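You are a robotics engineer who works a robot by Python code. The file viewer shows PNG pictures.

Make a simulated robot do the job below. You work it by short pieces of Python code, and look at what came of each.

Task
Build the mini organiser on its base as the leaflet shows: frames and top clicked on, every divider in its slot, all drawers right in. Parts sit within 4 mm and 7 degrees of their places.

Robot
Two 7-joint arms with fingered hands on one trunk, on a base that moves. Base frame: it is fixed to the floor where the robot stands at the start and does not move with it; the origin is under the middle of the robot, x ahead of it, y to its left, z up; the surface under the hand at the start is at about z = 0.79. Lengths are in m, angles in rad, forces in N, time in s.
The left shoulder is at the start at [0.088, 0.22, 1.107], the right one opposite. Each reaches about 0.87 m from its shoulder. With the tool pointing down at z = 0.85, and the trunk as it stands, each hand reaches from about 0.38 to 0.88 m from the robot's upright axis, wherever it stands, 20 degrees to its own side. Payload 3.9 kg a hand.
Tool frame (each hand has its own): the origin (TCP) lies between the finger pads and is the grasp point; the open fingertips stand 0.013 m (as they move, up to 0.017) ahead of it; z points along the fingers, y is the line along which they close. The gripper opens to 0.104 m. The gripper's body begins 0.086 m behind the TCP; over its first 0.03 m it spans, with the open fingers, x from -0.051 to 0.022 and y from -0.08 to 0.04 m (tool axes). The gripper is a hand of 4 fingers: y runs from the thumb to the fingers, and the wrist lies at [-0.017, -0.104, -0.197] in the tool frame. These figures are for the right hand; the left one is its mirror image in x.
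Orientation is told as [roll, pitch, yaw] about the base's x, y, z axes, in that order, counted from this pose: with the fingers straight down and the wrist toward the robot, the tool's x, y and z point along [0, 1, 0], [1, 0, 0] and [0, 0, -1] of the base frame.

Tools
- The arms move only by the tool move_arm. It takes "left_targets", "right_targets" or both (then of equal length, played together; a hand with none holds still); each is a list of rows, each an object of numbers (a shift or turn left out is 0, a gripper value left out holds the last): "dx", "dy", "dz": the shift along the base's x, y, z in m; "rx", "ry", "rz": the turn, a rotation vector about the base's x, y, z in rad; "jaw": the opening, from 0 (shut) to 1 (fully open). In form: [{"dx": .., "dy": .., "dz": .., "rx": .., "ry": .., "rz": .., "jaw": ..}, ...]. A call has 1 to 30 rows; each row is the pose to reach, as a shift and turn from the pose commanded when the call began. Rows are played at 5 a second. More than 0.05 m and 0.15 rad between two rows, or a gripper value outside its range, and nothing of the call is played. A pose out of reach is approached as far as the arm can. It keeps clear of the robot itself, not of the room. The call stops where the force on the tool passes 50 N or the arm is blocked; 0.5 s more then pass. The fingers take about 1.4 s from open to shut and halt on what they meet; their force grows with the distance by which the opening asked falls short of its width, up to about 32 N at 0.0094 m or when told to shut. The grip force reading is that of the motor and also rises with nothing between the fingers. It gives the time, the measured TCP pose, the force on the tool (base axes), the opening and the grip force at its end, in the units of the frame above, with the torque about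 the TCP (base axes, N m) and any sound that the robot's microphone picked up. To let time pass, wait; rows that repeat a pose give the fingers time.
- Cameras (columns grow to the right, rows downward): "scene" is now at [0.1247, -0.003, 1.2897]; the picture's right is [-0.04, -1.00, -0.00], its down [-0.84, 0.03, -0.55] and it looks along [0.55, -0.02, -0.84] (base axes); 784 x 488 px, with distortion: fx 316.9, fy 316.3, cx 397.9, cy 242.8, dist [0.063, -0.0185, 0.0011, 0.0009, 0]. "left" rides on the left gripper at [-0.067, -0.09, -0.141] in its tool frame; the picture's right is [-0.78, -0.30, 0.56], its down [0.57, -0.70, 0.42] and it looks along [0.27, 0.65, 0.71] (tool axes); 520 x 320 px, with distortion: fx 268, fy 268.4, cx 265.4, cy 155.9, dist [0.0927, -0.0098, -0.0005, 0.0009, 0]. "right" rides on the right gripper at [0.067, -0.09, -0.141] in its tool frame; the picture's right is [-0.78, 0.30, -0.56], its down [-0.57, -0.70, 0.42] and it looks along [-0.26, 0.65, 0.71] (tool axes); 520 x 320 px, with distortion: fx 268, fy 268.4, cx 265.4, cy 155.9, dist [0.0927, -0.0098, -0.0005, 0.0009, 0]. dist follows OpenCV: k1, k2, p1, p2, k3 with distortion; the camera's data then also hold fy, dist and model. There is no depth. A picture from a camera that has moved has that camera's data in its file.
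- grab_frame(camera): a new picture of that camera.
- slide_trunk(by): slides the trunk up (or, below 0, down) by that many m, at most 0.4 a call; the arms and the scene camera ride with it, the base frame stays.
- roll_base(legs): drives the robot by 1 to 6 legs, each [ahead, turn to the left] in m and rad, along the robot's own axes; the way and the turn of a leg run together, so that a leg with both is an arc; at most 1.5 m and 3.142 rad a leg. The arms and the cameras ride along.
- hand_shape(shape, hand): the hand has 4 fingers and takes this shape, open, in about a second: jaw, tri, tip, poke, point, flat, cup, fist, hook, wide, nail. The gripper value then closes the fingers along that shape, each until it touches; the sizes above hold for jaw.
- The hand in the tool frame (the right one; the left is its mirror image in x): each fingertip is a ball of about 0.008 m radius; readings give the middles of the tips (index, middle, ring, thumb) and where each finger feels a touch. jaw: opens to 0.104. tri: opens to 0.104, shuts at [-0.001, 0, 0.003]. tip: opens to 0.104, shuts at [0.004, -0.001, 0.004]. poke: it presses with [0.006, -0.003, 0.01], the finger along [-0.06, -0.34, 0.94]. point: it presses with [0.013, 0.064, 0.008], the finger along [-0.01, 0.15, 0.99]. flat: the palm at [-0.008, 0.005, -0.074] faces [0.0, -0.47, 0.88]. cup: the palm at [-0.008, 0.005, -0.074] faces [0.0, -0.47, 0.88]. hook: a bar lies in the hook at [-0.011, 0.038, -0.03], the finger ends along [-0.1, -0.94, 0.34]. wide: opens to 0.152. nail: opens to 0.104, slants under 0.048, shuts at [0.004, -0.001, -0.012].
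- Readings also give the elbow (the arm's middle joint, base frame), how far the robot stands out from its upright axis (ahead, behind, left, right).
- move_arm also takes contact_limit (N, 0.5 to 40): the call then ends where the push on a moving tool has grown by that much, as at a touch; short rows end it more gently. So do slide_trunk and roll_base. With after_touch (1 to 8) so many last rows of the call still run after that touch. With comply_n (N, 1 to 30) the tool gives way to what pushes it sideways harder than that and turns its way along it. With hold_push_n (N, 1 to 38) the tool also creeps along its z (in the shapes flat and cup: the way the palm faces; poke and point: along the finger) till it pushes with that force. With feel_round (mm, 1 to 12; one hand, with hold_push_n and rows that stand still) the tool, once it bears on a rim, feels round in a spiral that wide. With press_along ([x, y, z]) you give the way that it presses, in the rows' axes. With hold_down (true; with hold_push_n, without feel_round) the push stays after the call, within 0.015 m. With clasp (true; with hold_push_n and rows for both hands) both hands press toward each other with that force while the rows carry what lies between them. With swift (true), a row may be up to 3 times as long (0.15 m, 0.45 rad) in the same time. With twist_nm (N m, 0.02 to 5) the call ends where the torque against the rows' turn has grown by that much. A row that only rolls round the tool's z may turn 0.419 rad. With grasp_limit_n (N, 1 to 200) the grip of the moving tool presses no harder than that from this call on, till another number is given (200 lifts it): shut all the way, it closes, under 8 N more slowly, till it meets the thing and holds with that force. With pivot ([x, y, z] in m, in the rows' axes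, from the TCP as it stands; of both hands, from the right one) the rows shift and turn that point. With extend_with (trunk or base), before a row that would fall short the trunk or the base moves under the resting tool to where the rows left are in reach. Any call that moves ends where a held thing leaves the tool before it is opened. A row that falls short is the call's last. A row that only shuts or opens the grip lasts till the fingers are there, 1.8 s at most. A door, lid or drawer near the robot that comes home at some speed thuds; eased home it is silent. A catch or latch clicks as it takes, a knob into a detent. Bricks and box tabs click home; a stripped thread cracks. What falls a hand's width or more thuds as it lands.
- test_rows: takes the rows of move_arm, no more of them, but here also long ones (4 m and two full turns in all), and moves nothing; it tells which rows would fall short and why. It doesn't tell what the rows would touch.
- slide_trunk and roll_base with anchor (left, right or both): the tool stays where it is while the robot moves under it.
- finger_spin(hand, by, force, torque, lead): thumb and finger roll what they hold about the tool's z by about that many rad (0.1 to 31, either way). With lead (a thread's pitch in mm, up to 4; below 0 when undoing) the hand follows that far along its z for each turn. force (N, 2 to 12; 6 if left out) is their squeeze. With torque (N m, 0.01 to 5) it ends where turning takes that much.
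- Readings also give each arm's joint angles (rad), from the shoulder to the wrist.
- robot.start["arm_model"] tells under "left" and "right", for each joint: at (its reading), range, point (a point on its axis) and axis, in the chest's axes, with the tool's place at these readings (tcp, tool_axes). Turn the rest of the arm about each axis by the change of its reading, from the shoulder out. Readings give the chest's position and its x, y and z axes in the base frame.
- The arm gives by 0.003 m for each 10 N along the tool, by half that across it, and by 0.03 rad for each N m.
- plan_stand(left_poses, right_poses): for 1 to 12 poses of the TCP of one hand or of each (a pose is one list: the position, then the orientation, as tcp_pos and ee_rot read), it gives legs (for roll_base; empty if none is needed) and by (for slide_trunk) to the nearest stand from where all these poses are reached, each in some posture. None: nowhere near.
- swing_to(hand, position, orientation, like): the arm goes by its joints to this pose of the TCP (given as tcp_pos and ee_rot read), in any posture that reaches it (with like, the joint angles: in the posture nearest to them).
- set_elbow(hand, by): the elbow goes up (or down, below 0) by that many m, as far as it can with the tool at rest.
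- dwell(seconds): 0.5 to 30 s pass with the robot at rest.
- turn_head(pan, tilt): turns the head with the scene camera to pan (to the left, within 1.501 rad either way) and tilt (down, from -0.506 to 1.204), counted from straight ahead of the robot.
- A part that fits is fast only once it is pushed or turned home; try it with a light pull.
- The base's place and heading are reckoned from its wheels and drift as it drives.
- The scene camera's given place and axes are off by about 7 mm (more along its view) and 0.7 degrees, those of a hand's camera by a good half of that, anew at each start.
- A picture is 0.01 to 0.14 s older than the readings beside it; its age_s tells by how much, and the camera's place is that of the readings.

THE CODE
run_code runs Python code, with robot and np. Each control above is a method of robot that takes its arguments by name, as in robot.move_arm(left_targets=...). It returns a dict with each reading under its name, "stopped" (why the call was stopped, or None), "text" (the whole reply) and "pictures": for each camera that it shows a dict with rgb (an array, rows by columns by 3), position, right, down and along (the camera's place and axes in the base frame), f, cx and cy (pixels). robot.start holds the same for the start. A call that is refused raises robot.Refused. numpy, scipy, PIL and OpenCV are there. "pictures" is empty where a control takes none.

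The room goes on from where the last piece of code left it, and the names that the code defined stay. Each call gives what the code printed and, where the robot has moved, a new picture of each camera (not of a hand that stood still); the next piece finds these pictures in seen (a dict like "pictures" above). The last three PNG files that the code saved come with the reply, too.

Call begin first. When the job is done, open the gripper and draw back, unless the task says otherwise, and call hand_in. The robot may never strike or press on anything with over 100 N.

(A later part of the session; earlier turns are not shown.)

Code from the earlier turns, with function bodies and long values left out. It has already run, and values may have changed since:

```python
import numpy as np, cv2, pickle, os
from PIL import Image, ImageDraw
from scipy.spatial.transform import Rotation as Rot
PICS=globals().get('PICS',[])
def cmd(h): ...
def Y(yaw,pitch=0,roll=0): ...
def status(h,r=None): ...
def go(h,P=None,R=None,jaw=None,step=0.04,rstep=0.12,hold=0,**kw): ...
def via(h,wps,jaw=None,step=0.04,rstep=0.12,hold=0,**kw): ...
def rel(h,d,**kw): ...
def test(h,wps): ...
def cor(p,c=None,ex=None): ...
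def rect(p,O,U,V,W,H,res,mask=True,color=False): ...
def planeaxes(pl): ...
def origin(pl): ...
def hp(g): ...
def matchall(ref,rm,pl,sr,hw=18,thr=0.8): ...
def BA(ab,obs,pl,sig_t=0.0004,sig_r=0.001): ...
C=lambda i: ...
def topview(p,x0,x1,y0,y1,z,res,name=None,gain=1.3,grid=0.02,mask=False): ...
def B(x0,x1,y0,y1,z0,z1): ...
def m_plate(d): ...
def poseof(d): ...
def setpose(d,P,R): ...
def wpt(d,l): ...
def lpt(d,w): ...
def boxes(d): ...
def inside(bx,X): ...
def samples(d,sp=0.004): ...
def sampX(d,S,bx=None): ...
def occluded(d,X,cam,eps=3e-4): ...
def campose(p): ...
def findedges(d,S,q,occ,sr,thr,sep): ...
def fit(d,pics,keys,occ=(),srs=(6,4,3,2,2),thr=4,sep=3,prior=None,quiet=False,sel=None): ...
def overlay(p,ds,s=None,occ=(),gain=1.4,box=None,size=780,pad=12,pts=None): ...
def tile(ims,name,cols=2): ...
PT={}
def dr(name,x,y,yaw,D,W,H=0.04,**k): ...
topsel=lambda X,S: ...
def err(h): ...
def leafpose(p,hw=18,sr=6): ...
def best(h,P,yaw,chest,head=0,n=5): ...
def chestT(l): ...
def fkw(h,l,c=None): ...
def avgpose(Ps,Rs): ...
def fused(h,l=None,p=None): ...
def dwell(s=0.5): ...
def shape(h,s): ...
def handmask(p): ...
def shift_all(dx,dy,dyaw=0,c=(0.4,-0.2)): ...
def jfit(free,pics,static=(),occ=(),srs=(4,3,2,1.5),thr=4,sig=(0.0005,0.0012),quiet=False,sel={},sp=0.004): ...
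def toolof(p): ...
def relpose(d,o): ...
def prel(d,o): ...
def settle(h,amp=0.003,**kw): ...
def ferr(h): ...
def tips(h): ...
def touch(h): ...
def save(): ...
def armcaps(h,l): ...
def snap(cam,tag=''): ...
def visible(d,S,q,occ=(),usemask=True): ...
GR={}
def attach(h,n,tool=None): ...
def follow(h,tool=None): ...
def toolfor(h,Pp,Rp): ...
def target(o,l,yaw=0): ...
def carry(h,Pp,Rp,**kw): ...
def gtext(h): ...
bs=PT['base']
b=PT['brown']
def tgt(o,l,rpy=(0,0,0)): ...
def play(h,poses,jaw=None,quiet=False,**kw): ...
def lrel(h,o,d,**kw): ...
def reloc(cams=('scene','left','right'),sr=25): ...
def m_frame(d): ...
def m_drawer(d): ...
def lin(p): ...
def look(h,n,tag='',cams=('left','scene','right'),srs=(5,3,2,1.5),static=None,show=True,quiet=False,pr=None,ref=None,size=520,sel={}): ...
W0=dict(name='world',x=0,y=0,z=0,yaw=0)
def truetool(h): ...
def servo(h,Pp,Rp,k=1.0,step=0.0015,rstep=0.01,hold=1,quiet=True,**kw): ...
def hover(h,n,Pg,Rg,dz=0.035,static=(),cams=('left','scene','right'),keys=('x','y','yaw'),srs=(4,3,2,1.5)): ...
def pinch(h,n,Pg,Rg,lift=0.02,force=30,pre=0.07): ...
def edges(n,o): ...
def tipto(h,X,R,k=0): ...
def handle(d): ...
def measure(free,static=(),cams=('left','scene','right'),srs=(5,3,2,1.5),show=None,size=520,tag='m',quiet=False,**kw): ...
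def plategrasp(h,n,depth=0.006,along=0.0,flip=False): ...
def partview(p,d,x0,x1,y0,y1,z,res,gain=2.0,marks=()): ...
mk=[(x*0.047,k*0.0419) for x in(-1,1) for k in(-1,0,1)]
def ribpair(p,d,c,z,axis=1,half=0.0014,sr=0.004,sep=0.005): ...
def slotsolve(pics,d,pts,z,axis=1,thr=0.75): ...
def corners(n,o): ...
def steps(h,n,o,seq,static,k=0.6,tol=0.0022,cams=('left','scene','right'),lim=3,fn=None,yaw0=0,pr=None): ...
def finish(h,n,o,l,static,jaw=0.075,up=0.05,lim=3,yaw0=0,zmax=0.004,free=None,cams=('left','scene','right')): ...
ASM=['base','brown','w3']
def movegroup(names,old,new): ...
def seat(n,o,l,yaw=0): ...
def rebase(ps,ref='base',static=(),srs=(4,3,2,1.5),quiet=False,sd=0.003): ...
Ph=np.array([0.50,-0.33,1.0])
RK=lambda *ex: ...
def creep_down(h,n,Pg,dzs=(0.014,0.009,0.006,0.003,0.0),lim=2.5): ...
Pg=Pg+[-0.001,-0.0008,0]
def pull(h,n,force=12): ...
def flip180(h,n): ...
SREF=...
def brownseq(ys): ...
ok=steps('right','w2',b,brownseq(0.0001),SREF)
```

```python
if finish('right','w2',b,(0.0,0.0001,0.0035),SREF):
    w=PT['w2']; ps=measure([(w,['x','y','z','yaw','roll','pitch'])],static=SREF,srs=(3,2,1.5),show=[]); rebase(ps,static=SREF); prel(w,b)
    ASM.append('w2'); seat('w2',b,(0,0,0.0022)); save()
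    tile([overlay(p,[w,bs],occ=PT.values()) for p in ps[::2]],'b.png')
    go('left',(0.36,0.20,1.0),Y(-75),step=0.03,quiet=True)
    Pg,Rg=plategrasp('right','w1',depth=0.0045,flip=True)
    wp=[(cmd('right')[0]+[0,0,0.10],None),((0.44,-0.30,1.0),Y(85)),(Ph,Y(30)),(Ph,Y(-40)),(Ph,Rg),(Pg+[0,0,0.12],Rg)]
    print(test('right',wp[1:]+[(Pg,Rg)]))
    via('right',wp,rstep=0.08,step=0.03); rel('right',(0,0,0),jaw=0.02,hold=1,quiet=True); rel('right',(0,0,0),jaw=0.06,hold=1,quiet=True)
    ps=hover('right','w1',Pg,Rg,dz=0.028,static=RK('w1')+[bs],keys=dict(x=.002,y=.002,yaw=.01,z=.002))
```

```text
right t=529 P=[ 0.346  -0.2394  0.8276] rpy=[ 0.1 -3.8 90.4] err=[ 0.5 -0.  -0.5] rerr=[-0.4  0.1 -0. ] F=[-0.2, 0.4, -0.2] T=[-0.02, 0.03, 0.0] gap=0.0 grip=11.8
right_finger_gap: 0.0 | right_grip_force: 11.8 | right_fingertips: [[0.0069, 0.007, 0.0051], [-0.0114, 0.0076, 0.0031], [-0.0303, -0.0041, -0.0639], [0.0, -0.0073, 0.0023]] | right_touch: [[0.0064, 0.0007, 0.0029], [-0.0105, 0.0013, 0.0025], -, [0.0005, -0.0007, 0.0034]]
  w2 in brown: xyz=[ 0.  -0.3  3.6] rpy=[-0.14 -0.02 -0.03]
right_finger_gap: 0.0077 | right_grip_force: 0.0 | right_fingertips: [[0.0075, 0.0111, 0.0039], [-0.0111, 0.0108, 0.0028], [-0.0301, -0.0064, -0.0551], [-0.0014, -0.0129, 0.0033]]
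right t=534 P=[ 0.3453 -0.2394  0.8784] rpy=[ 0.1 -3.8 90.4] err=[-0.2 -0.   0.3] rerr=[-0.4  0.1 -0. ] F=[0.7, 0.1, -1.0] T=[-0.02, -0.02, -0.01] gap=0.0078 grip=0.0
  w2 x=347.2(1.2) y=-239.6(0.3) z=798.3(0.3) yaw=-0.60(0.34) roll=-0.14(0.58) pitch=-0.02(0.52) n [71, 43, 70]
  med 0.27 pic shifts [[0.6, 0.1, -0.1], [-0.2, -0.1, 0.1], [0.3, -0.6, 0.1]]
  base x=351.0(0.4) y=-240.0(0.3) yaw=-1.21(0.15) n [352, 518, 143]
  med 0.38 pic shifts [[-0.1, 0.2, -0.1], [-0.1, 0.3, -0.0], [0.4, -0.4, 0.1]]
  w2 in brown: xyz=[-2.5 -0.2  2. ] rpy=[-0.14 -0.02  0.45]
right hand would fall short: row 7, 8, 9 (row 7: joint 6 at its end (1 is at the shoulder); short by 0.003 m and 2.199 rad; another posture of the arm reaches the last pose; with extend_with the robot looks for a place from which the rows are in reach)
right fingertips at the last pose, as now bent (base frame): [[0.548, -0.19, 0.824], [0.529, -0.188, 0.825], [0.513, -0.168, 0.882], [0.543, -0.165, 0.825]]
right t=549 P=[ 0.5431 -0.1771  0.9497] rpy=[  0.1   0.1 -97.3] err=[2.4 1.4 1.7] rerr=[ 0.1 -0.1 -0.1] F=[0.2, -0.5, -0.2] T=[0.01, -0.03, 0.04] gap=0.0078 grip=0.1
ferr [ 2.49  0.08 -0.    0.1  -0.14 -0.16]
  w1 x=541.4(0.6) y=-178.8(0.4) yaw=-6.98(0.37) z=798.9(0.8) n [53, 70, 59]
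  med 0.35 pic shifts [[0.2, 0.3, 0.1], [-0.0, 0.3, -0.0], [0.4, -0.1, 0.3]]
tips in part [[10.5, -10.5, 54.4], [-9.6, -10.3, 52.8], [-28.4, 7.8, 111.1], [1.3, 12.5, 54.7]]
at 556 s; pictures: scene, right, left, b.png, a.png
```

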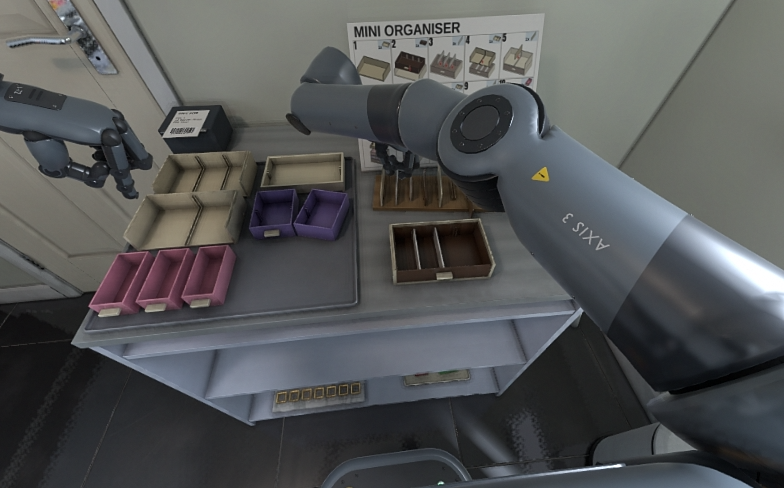

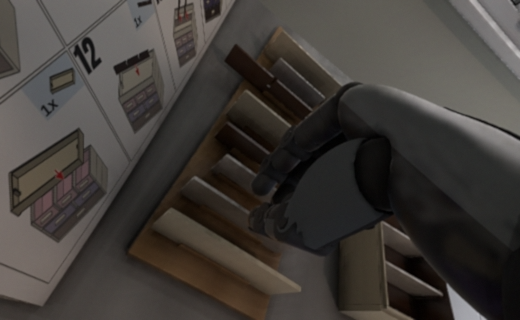

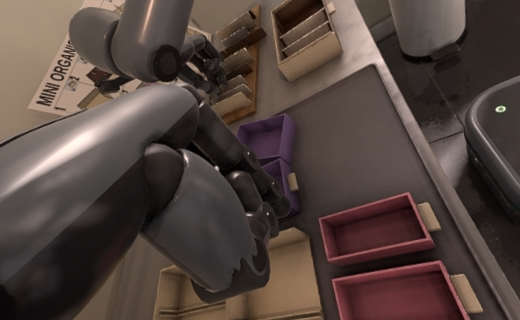

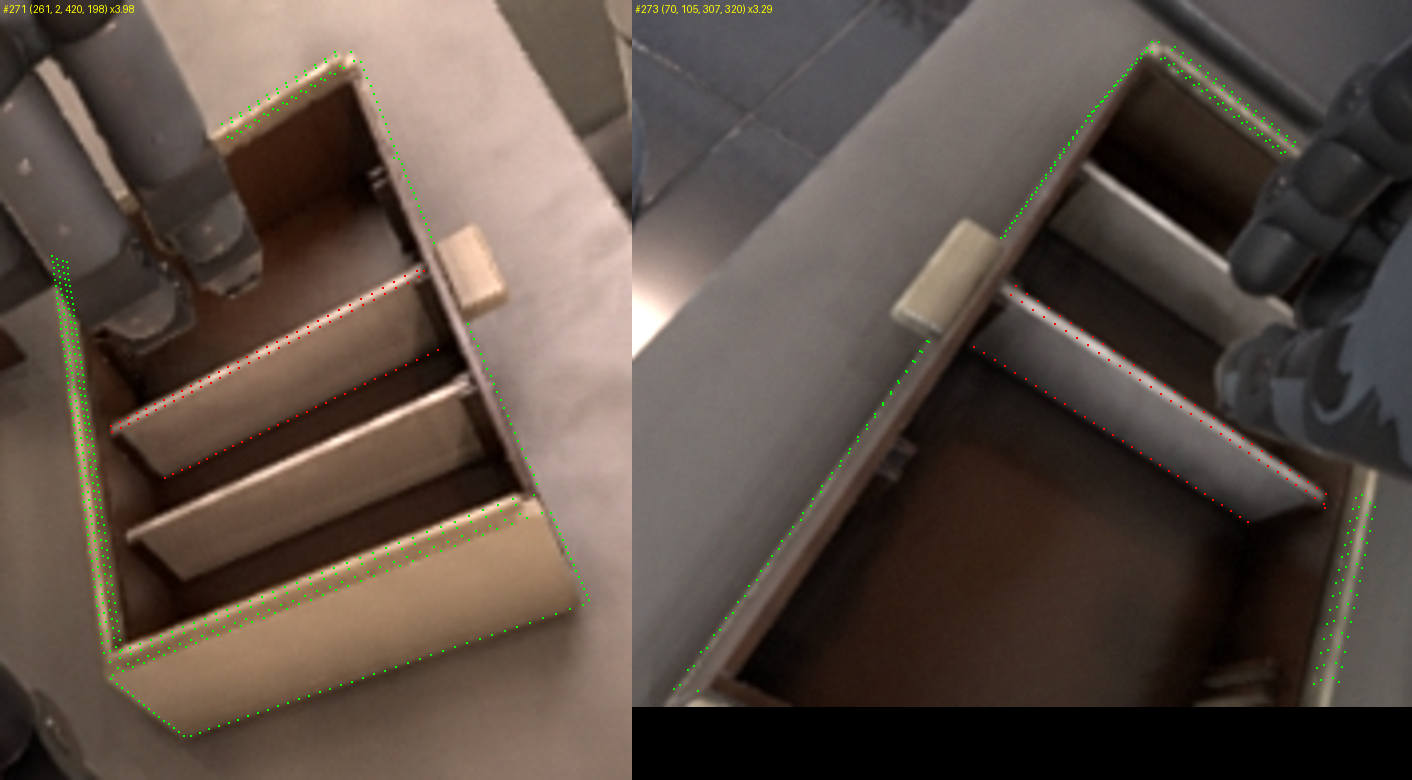

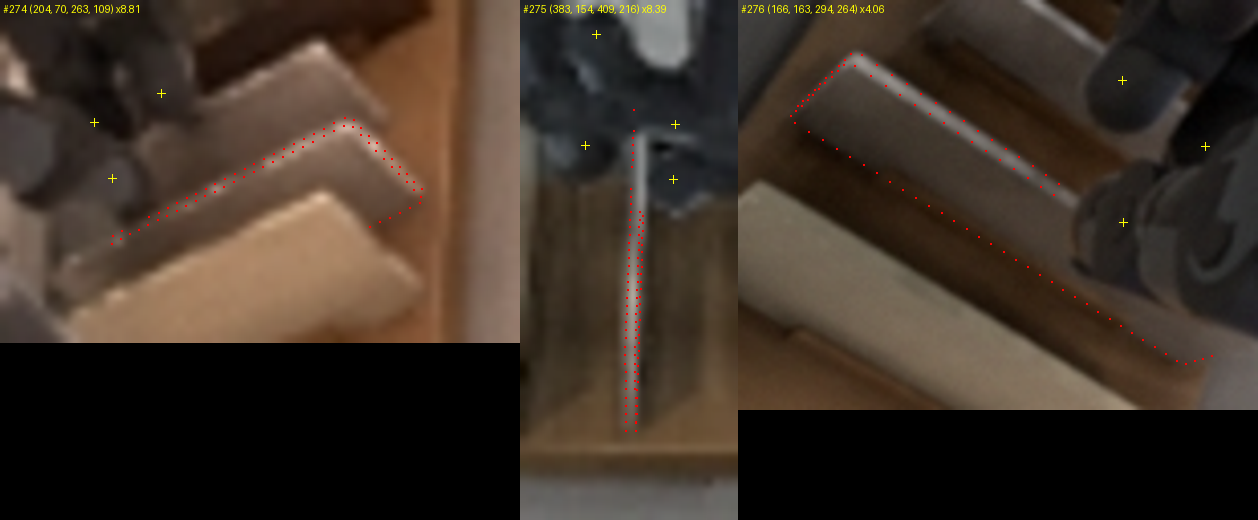

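```python
Pg,Rg=plategrasp('right','w1',depth=0.0048,flip=True); Pg=Pg+[-0.002,-0.0005,0]
ok=creep_down('right','w1',Pg); dwell()
ps=measure([(PT['b1'],dict(roll=.1)),(PT['w1'],dict(roll=.1)),(PT['s1'],dict(roll=.1))],static=RK('w1','b1','s1')+[bs])
```

```text
0.014 idx [ 10.1 -11.6  39.9] mid [-10.  -11.3  38.3] thumb [ 1.  11.5 40.2] [0.9, 0.0, -0.1] []
0.009 idx [  9.7 -11.5  35.2] mid [-10.4 -11.3  33.7] thumb [ 0.5 11.6 35.5] [0.5, -0.3, 0.7] []
0.006 idx [  9.6 -11.1  32.2] mid [-10.5 -10.9  30.7] thumb [ 0.4 12.  32.6] [0.1, 0.5, -0.3] []
0.003 idx [  8.6 -10.8  29.9] mid [-11.5 -10.6  28.4] thumb [-0.5 12.2 30.3] [0.1, -0.8, -0.5] []
0.0 idx [  9.9 -11.8  26.2] mid [-10.2 -11.5  24.7] thumb [ 0.8 11.3 26.6] [0.6, 1.5, 0.7] []
  b1 roll=0.09(0.31) n [56, 65, 92]
  w1 roll=-0.03(0.58) n [41, 55, 36]
  s1 roll=2.34(1.36) n [26, 39, 21]
  med 0.35 pic shifts [[0.2, 0.3, 0.1], [-0.0, 0.3, -0.0], [0.6, 0.2, 0.2]]
at 561 s; pictures: scene, right, a.png
```

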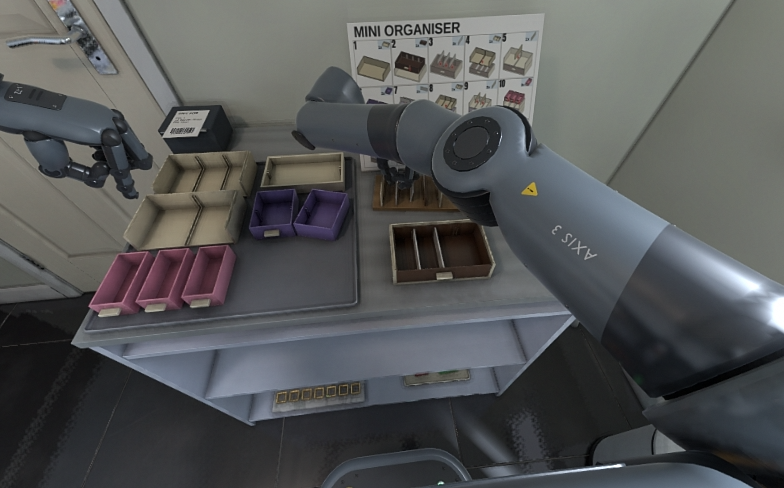

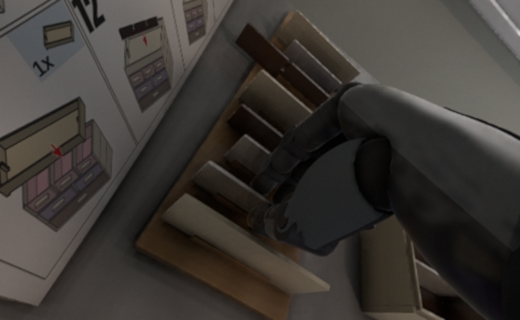

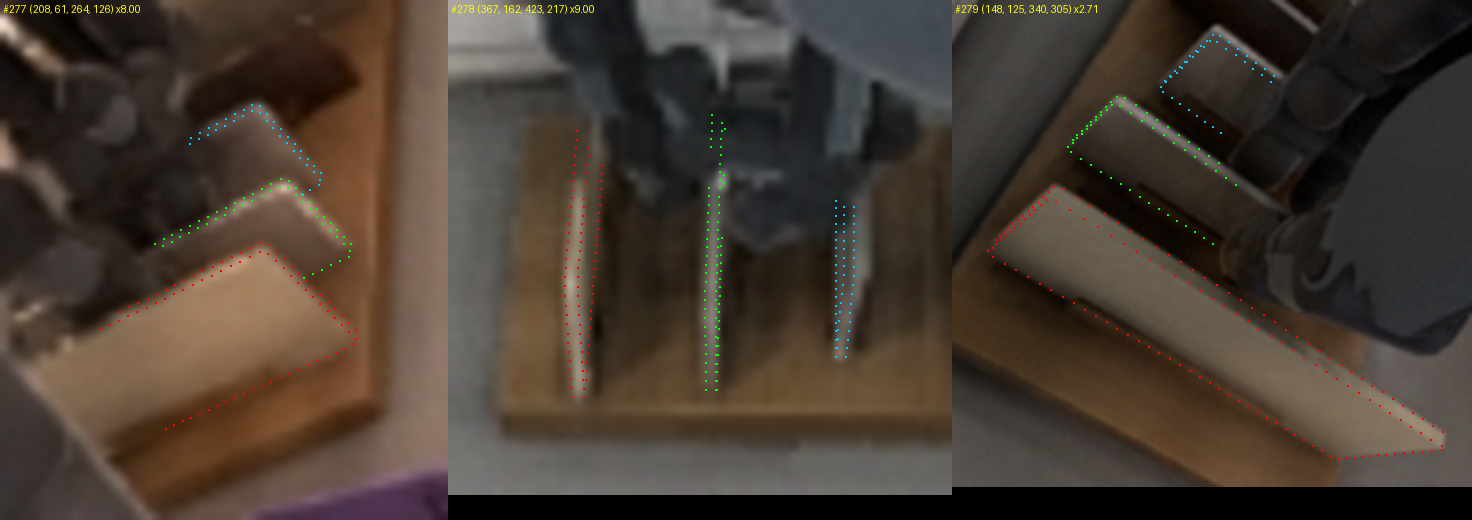

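```python
for n in('b1','w1','s1'): PT[n]['roll']=0
rel('right',(0,0.001,-0.001),step=0.001,contact_limit=2.5,hold=1,quiet=True); print((lpt(PT['w1'],tips('right'))*1000).round(1).tolist())
if pull('right','w1'):
    ps=look('right','w1',static=RK('w1','s1'),ref=W0,srs=(5,3,2,1.5),show=False); print('grasp depth',(PT['w1']['H']-lpt(PT['w1'],tips('right'))[:,2]).round(4))
    via('right',[(cmd('right')[0]+[0,0,0.09],None),(Ph,None),(Ph,Y(-40)),(Ph,Y(30)),((0.40,-0.30,0.98),Y(85))],rstep=0.08,step=0.03); flip180('right','w1'); print(gtext('right'))
    go('left',(0.385,-0.12,0.92),Y(-75),step=0.025,quiet=True)
    carry('right',*tgt(b,(0,-0.0419,0.095)),step=0.025,rstep=0.04,quiet=True)
    carry('right',*tgt(b,(-0.003,-0.0419,0.052),(0,3,0)),step=0.01,rstep=0.02,quiet=True); settle('right',0.002); dwell()
    SREF=[bs,PT['b2'],PT['b1'],PT['b3'],PT['s2']]
    ps=look('right','w1',static=SREF,ref=b,srs=(5,3,2,1.5),show=False); rebase(ps,static=SREF)
    jfit([(b,dict(x=.002))],ps,static=SREF,occ=PT.values(),srs=(3,2,1.5)); prel(b,bs)
    ps=look('right','w1',static=SREF+[b],ref=b,srs=(3,2,1.5))
    x=slotsolve([ps[0],ps[2]],b,mk,0.032)
    tile([partview(p,b,-0.06,0.06,-0.07,0.07,0.0377,0.00018,marks=[(x*0.0502,k*0.02) for x in(-1,1) for k in(-3,-2,-1,0,1)],gain=2.6) for p in ps[::2]],'b.png')
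```

```text
[[9.7, -10.4, 25.6], [-10.4, -10.2, 24.1], [-29.1, 7.9, 82.4], [0.5, 12.6, 26.0]]
right_finger_gap: 0.0001 | right_grip_force: 12.5 | right_fingertips: [[0.0074, 0.0067, 0.0037], [-0.011, 0.0076, 0.0027], [-0.0297, -0.005, -0.0637], [-0.0006, -0.007, 0.0022]] | right_touch: [[0.007, 0.0008, 0.004], [-0.0116, 0.0006, 0.0033], -, [0.0002, -0.0018, 0.0022]]
right t=567 P=[ 0.5414 -0.1771  0.8764] rpy=[  0.1   0.1 -97.3] err=[2.  1.2 0.3] rerr=[ 0.1 -0.1 -0.1] F=[0.6, -0.1, -0.2] T=[-0.01, -0.01, -0.05] gap=0.0001 grip=11.7
right_finger_gap: 0.0001 | right_grip_force: 11.9 | right_fingertips: [[0.0074, 0.0067, 0.0037], [-0.0111, 0.0068, 0.0045], [-0.0297, -0.005, -0.0637], [-0.0006, -0.007, 0.0022]] | right_touch: [[0.0075, 0.0009, 0.0045], [-0.0108, 0.0003, 0.0031], -, [-0.0005, 0.0, 0.0031]]
  w1 x=541.5(0.8) y=-176.3(0.6) z=849.5(1.0) yaw=-6.56(0.87) roll=5.23(1.07) pitch=-0.59(1.36) n [47, 53, 38]
  med 0.34 pic shifts [[0.1, 0.2, 0.1], [0.0, 0.0, 0.0], [0.9, -0.3, 0.5]]
  w1 in world: xyz=[ 541.5 -176.3  849.5] rpy=[ 5.23 -0.59 -6.56]
grasp depth [ 0.0066  0.0073 -0.0597  0.0063]
right t=578 P=[ 0.4006 -0.299   0.9815] rpy=[-0.1  0.2 85. ] err=[0.6 1.  1.5] rerr=[-0.2 -0.1 -0. ] F=[0.6, 0.5, 0.1] T=[-0.02, 0.04, -0.01] gap=0.0001 grip=12.2
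right_finger_gap: 0.0001 | right_grip_force: 12.2 | right_fingertips: [[0.0069, 0.0072, 0.0037], [-0.0112, 0.0076, 0.0024], [-0.0297, -0.005, -0.0637], [-0.0006, -0.007, 0.0022]] | right_touch: [[0.0073, 0.0011, 0.004], [-0.0104, 0.0007, 0.0025], -, [-0.0002, -0.0004, 0.003]]
  w1 x=346.8(0.3) y=-282.0(0.4) z=849.4(0.4) yaw=-1.73(0.60) roll=0.96(0.75) pitch=2.12(0.59) n [65, 45, 40]
  med 0.33 pic shifts [[0.1, -0.0, 0.1], [-0.0, 0.3, 0.0], [-0.4, 0.5, -0.3]]
  w1 in brown: xyz=[ -2.1 -42.6  53.1] rpy=[ 0.96  2.12 -0.69]
  base x=351.1(0.4) y=-239.6(0.2) yaw=-1.22(0.10) n [322, 522, 331]
  med 0.4 pic shifts [[0.0, 0.2, 0.1], [-0.1, 0.3, 0.0], [-0.4, 0.5, -0.2]]
  brown x=348.4(0.2) n [348, 407, 293]
  med 0.47 pic shifts [[-0.0, 0.1, -0.0], [-0.2, 0.2, 0.1], [-0.3, 0.0, 0.3]]
  brown in base: xyz=[-2.8  0.5  6.8] rpy=[0.   0.   0.17]
  w1 x=347.0(0.3) y=-281.5(0.3) z=849.7(0.4) yaw=-1.85(0.60) roll=1.06(0.76) pitch=2.20(0.59) n [65, 43, 40]
  med 0.41 pic shifts [[-0.1, 0.2, 0.1], [-0.2, 0.2, 0.1], [-0.2, 0.1, 0.4]]
  w1 in brown: xyz=[ -0.5 -42.4  53.4] rpy=[ 1.06  2.2  -0.8 ]
[[286.     -0.047  -0.042  -0.5     0.992  -0.998]
 [286.      0.047  -0.042  -0.5     0.758  -0.998]
 [288.     -0.047  -0.042  -0.7     0.936   0.597]
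 [288.      0.047  -0.042  -0.      0.986   0.597]]
offset mm -0.41  dz mm 0.09  yaw mrad 3.7 res [ 0.2 -0.2 -0.2  0.2]
at 588 s; pictures: scene, right, left, a.png, b.png
```

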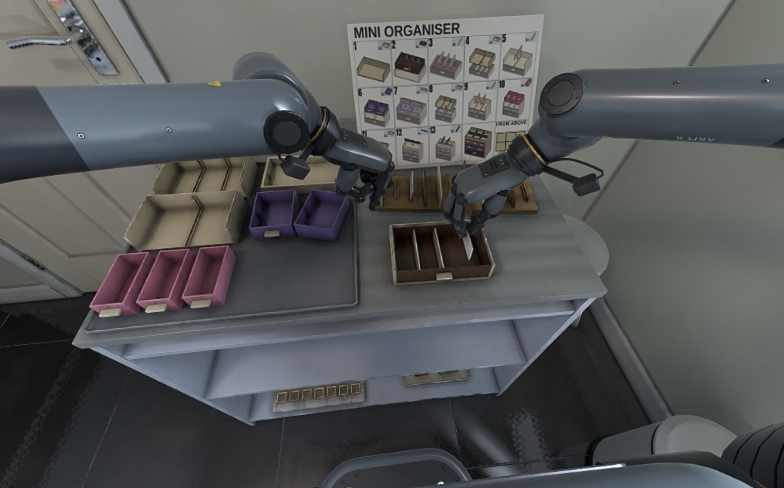

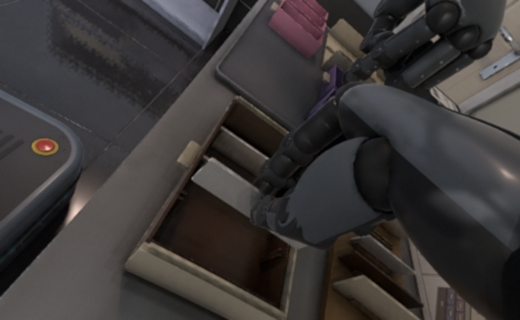

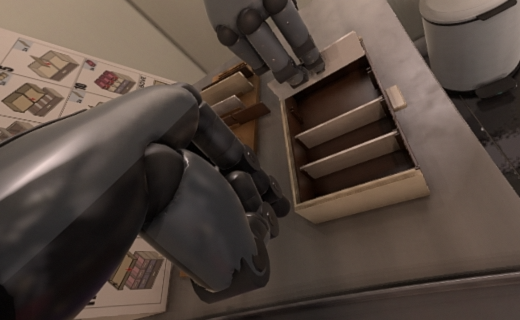

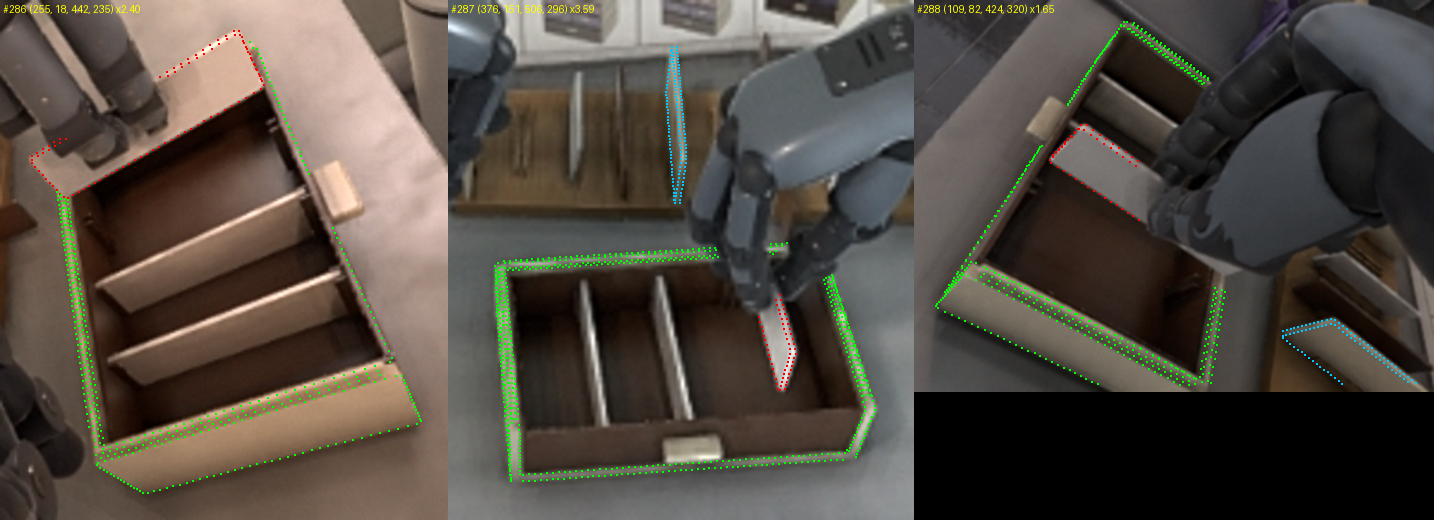

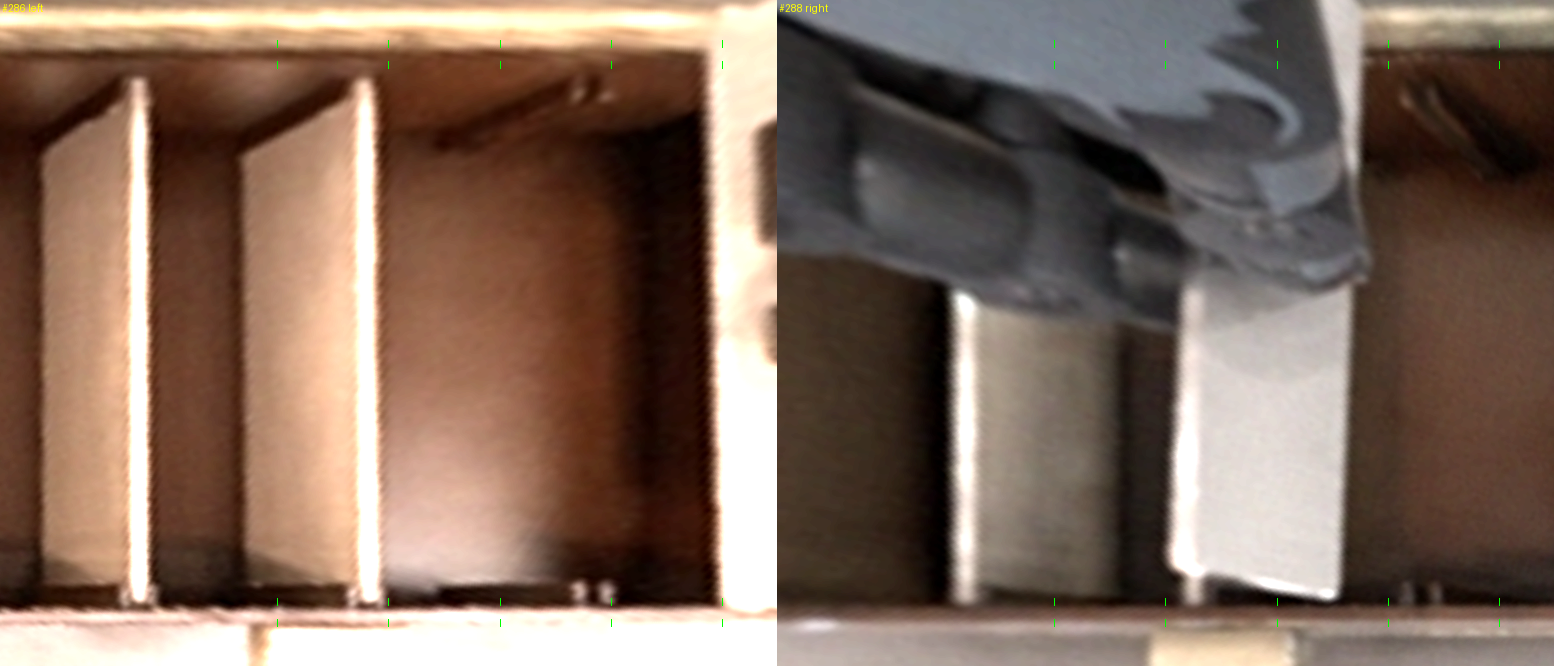

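```python
b['yaw']+=0.002
ok=steps('right','w1',b,brownseq(-0.0422),SREF); print(ok)
```

```text
w1 in brown: xyz=[ -0.8 -41.5  44.9] rpy=[-0.22  2.93 -0.19]
     bottom corners [[-49.6, -41.4, 47.4], [48.0, -41.7, 42.4]]
     slip in hand z [0.7 0.4] F [-0.1, -0.1, 0.2] T [0.01, -0.02, 0.01]
  w1 in brown: xyz=[ -1.5 -43.6  42.1] rpy=[-0.47  3.16  0.08]
     bottom corners [[-50.3, -43.7, 44.8], [47.2, -43.5, 39.4]]
     slip in hand z [0.2 0.6] F [-0.1, 0.7, -0.9] T [0.05, -0.02, -0.06]
  w1 in brown: xyz=[ -1.2 -43.   38.9] rpy=[0.38 4.02 1.38]
     bottom corners [[-49.9, -44.1, 42.3], [47.5, -41.8, 35.4]]
     slip in hand z [-1.5  0.2] F [-0.3, 0.3, 0.2] T [0.0, 0.03, 0.0]
  w1 in brown: xyz=[  0.7 -40.1  37.6] rpy=[0.14 3.78 0.01]
     bottom corners [[-48.1, -40.2, 40.8], [49.4, -40.1, 34.3]]
     slip in hand z [-0.8  0.6] F [-0.5, -1.5, -0.5] T [0.02, 0.02, 0.0]
  w1 in brown: xyz=[  0.7 -42.1  32.9] rpy=[-0.15  2.42 -0.8 ]
     bottom corners [[-48.1, -41.4, 35.0], [49.5, -42.8, 30.9]]
     slip in hand z [1.  0.1] F [-0.2, -0.7, 0.3] T [-0.01, -0.02, 0.0]
  w1 in brown: xyz=[  0.6 -42.3  31.5] rpy=[ 0.13  2.68 -0.08]
     bottom corners [[-48.2, -42.2, 33.8], [49.4, -42.4, 29.2]]
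     slip in hand z [-1.3 -1. ] F [0.1, -0.1, 0.1] T [0.0, 0.02, 0.04]
  w1 in brown: xyz=[ -0.1 -42.   27.1] rpy=[0.07 0.73 0.02]
     bottom corners [[-48.9, -42.0, 27.8], [48.8, -42.0, 26.5]]
     slip in hand z [0.8 0.2] F [0.3, -0.5, -0.3] T [-0.03, 0.02, 0.01]
  w1 in brown: xyz=[  1.  -42.2  24.1] rpy=[-0.45  0.03 -0.25]
     bottom corners [[-47.9, -42.0, 24.1], [49.8, -42.4, 24.1]]
     slip in hand z [1.1 0.7] F [0.6, -0.1, 0.6] T [0.03, -0.01, 0.03]
True
at 598 s; pictures: scene, right, a.png
```

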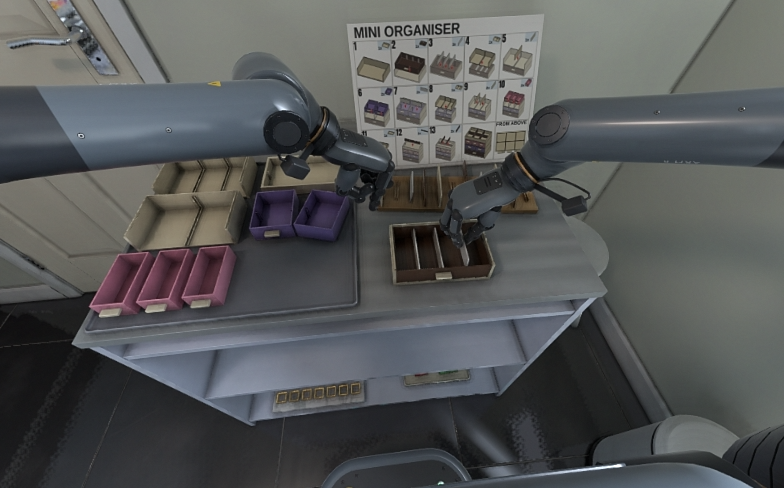

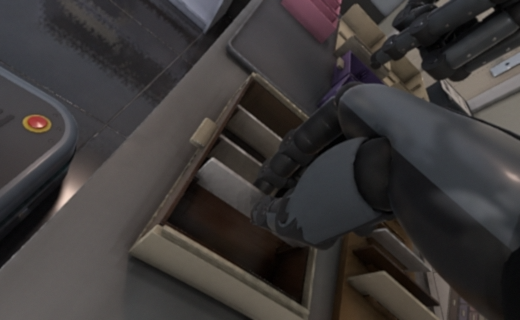

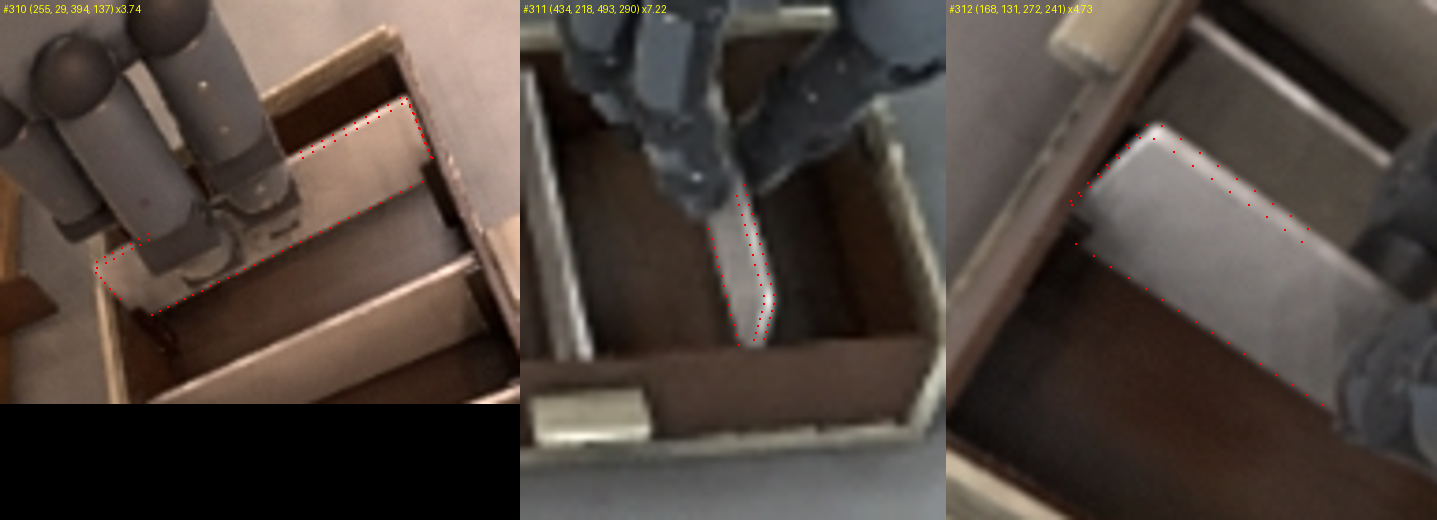

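```python
if finish('right','w1',b,(0.0003,-0.0422,0.0035),SREF):
    ASM.append('w1'); seat('w1',b,(0,-0.0419,0.0022))
    rel('right',(0,0,0.04),step=0.02,quiet=True); go('right',(0.40,-0.33,0.91),Y(88),step=0.02,rstep=0.04,hold=1,quiet=True); dwell()
    ps=[snap(c,'step3') for c in('left','scene','right')]; rebase(ps,static=SREF)
    jfit([(PT[n],dict(y=.002,z=.002,yaw=.02,roll=.05,pitch=.02)) for n in('w1','w2','w3')]+[(b,dict(x=.002))],ps,static=SREF,occ=PT.values(),srs=(3,2,1.5))
    for n in('w1','w2','w3'): prel(PT[n],b)
    prel(b,bs); save()
    tile([partview(p,b,-0.07,0.06,-0.095,0.095,0.032,0.00025,marks=mk,gain=2.2) for p in ps[::2]],'b.png')
```

```text
right t=601 P=[ 0.3494 -0.2812  0.8291] rpy=[-0.7 -3.8 88.5] err=[2.2 0.4 1.4] rerr=[-0.4  0.1 -0.3] F=[-1.0, 0.8, -0.1] T=[0.03, -0.01, 0.0] gap=0.0001 grip=11.6
right_finger_gap: 0.0001 | right_grip_force: 11.6 | right_fingertips: [[0.0066, 0.0062, 0.005], [-0.0112, 0.0076, 0.0024], [-0.0297, -0.005, -0.0637], [-0.0002, -0.0068, 0.0012]] | right_touch: [[0.0068, 0.0009, 0.0048], [-0.0111, 0.0011, 0.0028], -, [0.0005, -0.0011, 0.0037]]
  w1 in brown: xyz=[  0.4 -41.9   5.4] rpy=[-0.08 -0.23 -0.22]
right_finger_gap: 0.008 | right_grip_force: 0.1 | right_fingertips: [[0.0081, 0.0114, 0.0036], [-0.0111, 0.0122, 0.0038], [-0.0304, -0.0066, -0.0546], [0.0002, -0.0133, 0.0031]]
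right t=606 P=[ 0.3493 -0.2822  0.8758] rpy=[-0.7 -3.8 88.5] err=[ 2.1 -0.6 -1.9] rerr=[-0.4  0.1 -0.3] F=[1.2, -0.9, -0.2] T=[-0.02, 0.01, 0.0] gap=0.0079 grip=0.2
  base x=351.1(0.3) y=-240.5(0.2) yaw=-0.99(0.11) n [452, 596, 439]
  med 0.44 pic shifts [[-0.0, 0.0, -0.0], [0.1, 0.3, -0.1], [0.2, -0.1, 0.2]]
  w1 y=-281.7(0.3) z=798.9(0.3) yaw=-0.89(0.39) roll=-0.01(0.74) pitch=-0.01(0.52) n [70, 65, 70]
  w2 y=-239.9(0.3) z=798.8(0.3) yaw=-0.76(0.38) roll=-0.17(0.70) pitch=0.04(0.51) n [71, 68, 70]
  w3 y=-197.9(0.3) z=798.9(0.3) yaw=-1.15(0.38) roll=-0.32(0.67) pitch=0.04(0.55) n [71, 69, 70]
  brown x=349.2(0.2) n [407, 447, 388]
  med 0.39 pic shifts [[-0.1, -0.0, 0.1], [0.1, 0.3, 0.0], [-0.1, -0.1, 0.1]]
  w1 in brown: xyz=[ -0.9 -41.8   2.6] rpy=[-0.01 -0.01 -0.18]
  w2 in brown: xyz=[0.6 0.  2.5] rpy=[-0.17  0.04 -0.06]
  w3 in brown: xyz=[ 0.8 42.1  2.6] rpy=[-0.32  0.04 -0.45]
  brown in base: xyz=[-1.9  0.5  6.8] rpy=[0.   0.   0.29]
at 609 s; pictures: scene, right, b.png
```

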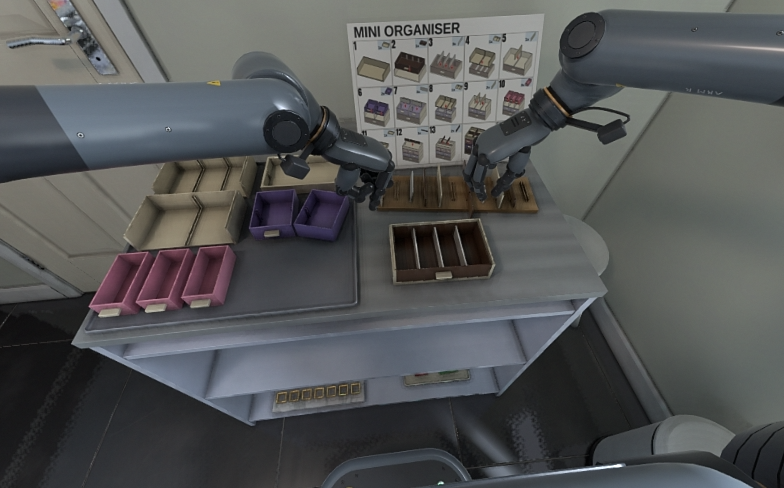

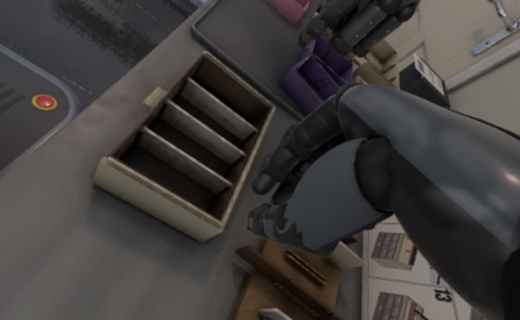

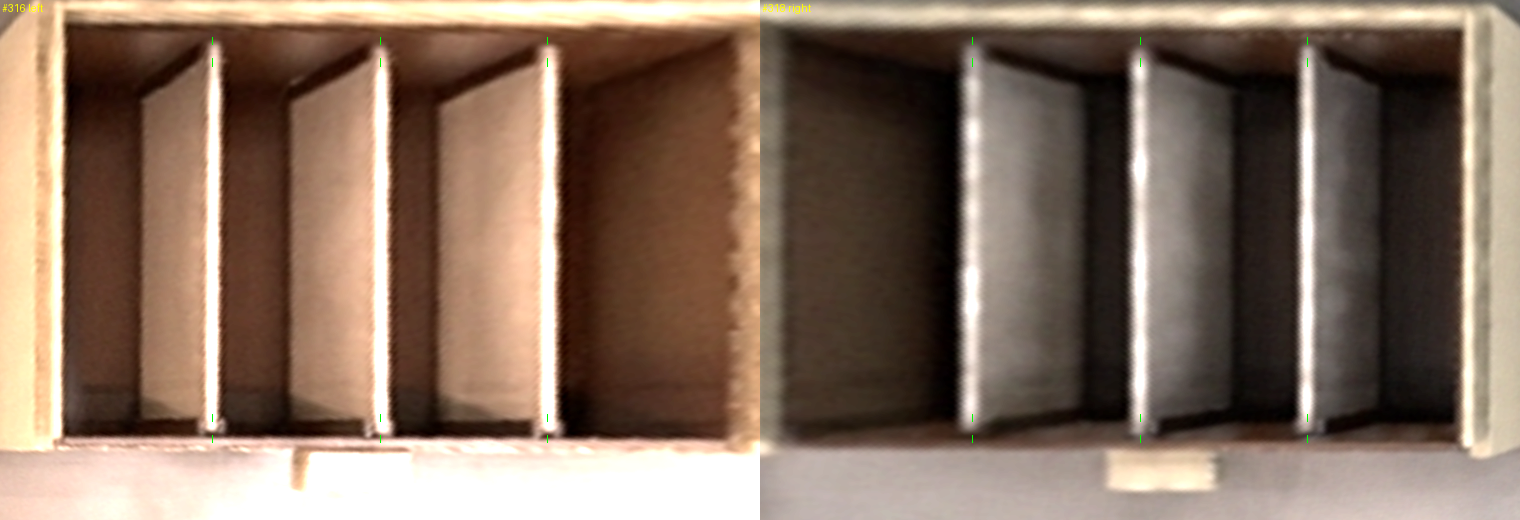

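```python
go('right',(0.41,-0.45,0.95),Y(85),step=0.03,quiet=True)
rel('left',(0,0,0.06),step=0.02,quiet=True); rel('left',(0,0,0),jaw=1,quiet=True); shape('left','tri'); rel('left',(0,0,0),jaw=0.2,hold=1,quiet=True); print(gtext('left'))
f2=PT['fr2']; f3=PT['fr3']
for d in(f2,f3): d.update(sp=0.058,gap=0.004,rw=0.0015,fh=0.003,rd=0.004,rh=0.040,f=0.0055)
f2['slots']=(0,); f3['slots']=(-0.5,0.5)
Pg=wpt(f2,(0.0505,0,0.0497-0.018))+[0,0,0.003]; Rg=Y(0)
wp=[((0.45,0.12,0.98),Y(-40)),(Pg+[0,0,0.14],Rg)]; t=test('left',wp+[(Pg,Rg)]); print(t)
if t.startswith('every'):
    via('left',wp,step=0.03,rstep=0.06)
    ps=hover('left','fr2',Pg,Rg,static=[PT['top'],PT['purA'],PT['pink1'],PT['pink2'],f3],cams=('left','scene'))
    tile([partview(p,f2,-0.06,0.06,-0.03,0.03,z,0.00018,gain=1.5,marks=[(0.048,0),(-0.03,0)]) for p,z in((ps[0],0.04),(ps[0],0.0085),(PICS[22],0.04),(ps[1],0.0085))],'b.png',4)
```

```text
left_finger_gap: 0.0199 | left_grip_force: 0.0 | left_fingertips: [[-0.0075, 0.0177, 0.0038], [0.0108, 0.0176, 0.0043], [0.0292, -0.0069, -0.0535], [0.0003, -0.0184, 0.0029]]
every row is in reach
left fingertips at the last pose, as now bent (base frame): [[0.548, 0.236, 0.823], [0.548, 0.255, 0.823], [0.523, 0.274, 0.881], [0.511, 0.244, 0.824]]
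left t=621 P=[0.5304 0.2424 0.9648] rpy=[-0.1 -0.1 -0.4] err=[ 0.8 -2.3 -2.1] rerr=[-0.1 -0.1 -0.4] F=[-0.5, -0.3, 0.2] T=[0.0, -0.01, -0.02] gap=0.0195 grip=0.0
ferr [ 0.71  0.98  0.69 -0.05 -0.17 -0.35]
  fr2 x=479.2(0.2) y=245.7(0.2) yaw=0.17(0.18) n [347, 752]
  med 0.37 pic shifts [[0.2, 0.9, -0.1], [-0.2, 0.1, 0.2]]
tips in part [[68.8, -7.8, 66.6], [68.8, 10.5, 66.1], [44.3, 29.1, 123.8], [32.7, 0.3, 67.4]]
at 626 s; pictures: scene, right, left, a.png, b.png
```

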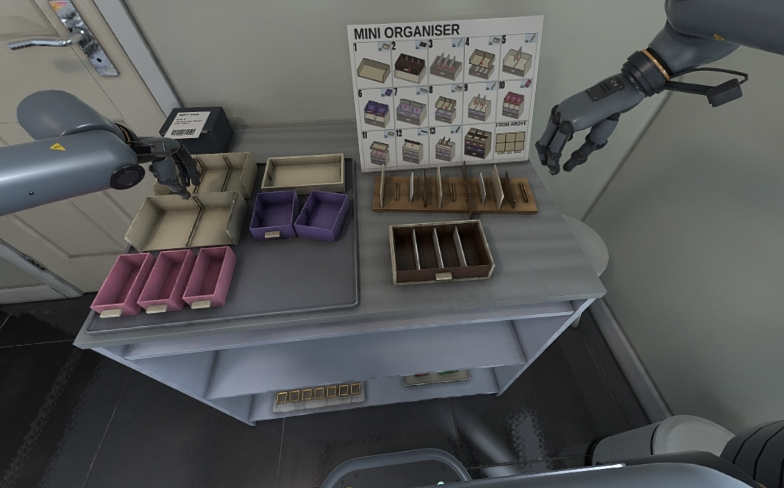

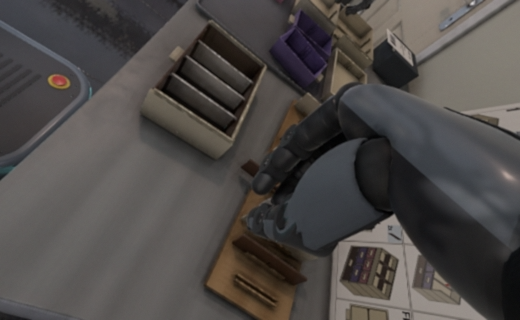

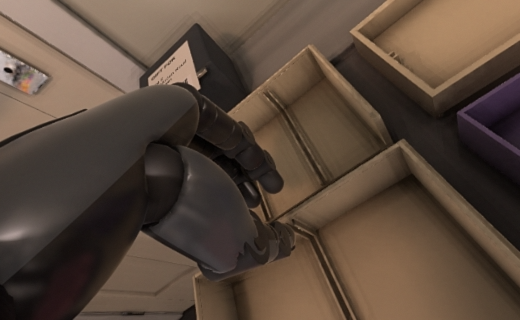

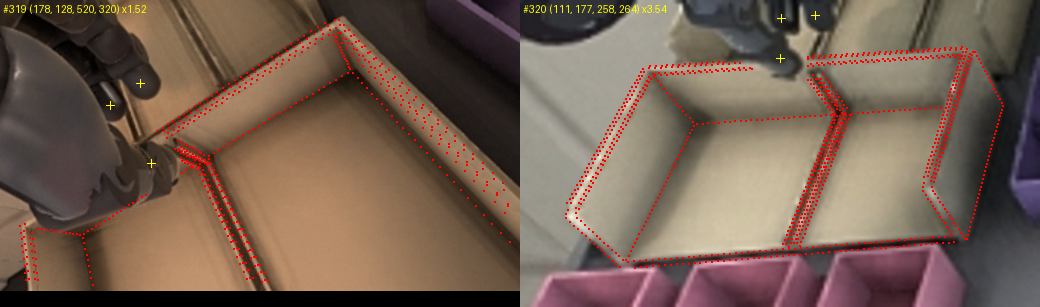

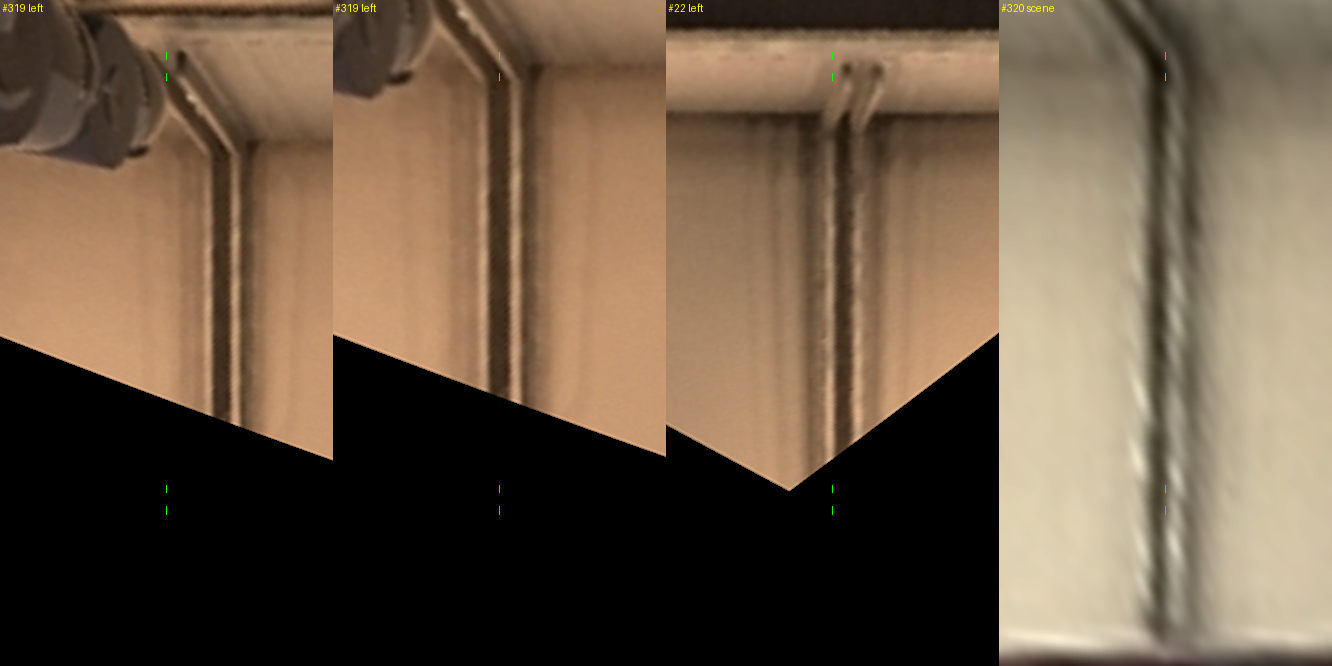

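```python
import inspect
status() if 'status' in globals() else None
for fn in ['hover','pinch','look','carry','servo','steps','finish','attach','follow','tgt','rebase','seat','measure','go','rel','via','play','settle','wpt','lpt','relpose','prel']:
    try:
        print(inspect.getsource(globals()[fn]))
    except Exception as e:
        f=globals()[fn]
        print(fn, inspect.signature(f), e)
```

```text
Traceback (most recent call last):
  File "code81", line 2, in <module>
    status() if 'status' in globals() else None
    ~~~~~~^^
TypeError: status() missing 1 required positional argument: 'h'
at 626 s; pictures: none, as the robot has not moved
```

```python
import inspect, dis
ps=[snap(c,'resume') for c in ('left','scene','right')]
status('left'); status('right')
tile([overlay(p,[f2,bs],occ=PT.values(),size=520,pts=tips('left')) for p in ps],'a.png',3)
Image.fromarray(ps[1]['rgb']).resize((1568,976),Image.LANCZOS).save('b.png')
print((boxes(f2)*1000).round(1) if isinstance(boxes(f2),np.ndarray) else boxes(f2))
```

```text
[[[-55.  -84.8   0. ]
  [ 50.   84.8   5.5]]

 [[-55.   84.8   0. ]
  [ 55.   89.8  45.7]]

 [[-55.  -89.8   0. ]
  [ 55.  -84.8  45.7]]

 [[ 50.  -84.8   0. ]
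  [ 55.   84.8  45.7]]

 [[-51.   86.4  45.7]
  [ 53.4  88.2  49.7]]

 [[-51.  -88.2  45.7]
  [ 53.4 -86.4  49.7]]

 [[ 51.6 -86.4  45.7]
  [ 53.4  86.4  49.7]]

 [[-55.   -3.5   5.5]
  [ 50.   -2.    8.5]]

 [[ 46.   -3.5   8.5]
  [ 50.   -2.   40. ]]

 [[-55.    2.    5.5]
  [ 50.    3.5   8.5]]

 [[ 46.    2.    8.5]
  [ 50.    3.5  40. ]]]
at 626 s; pictures: a.png, b.png
```

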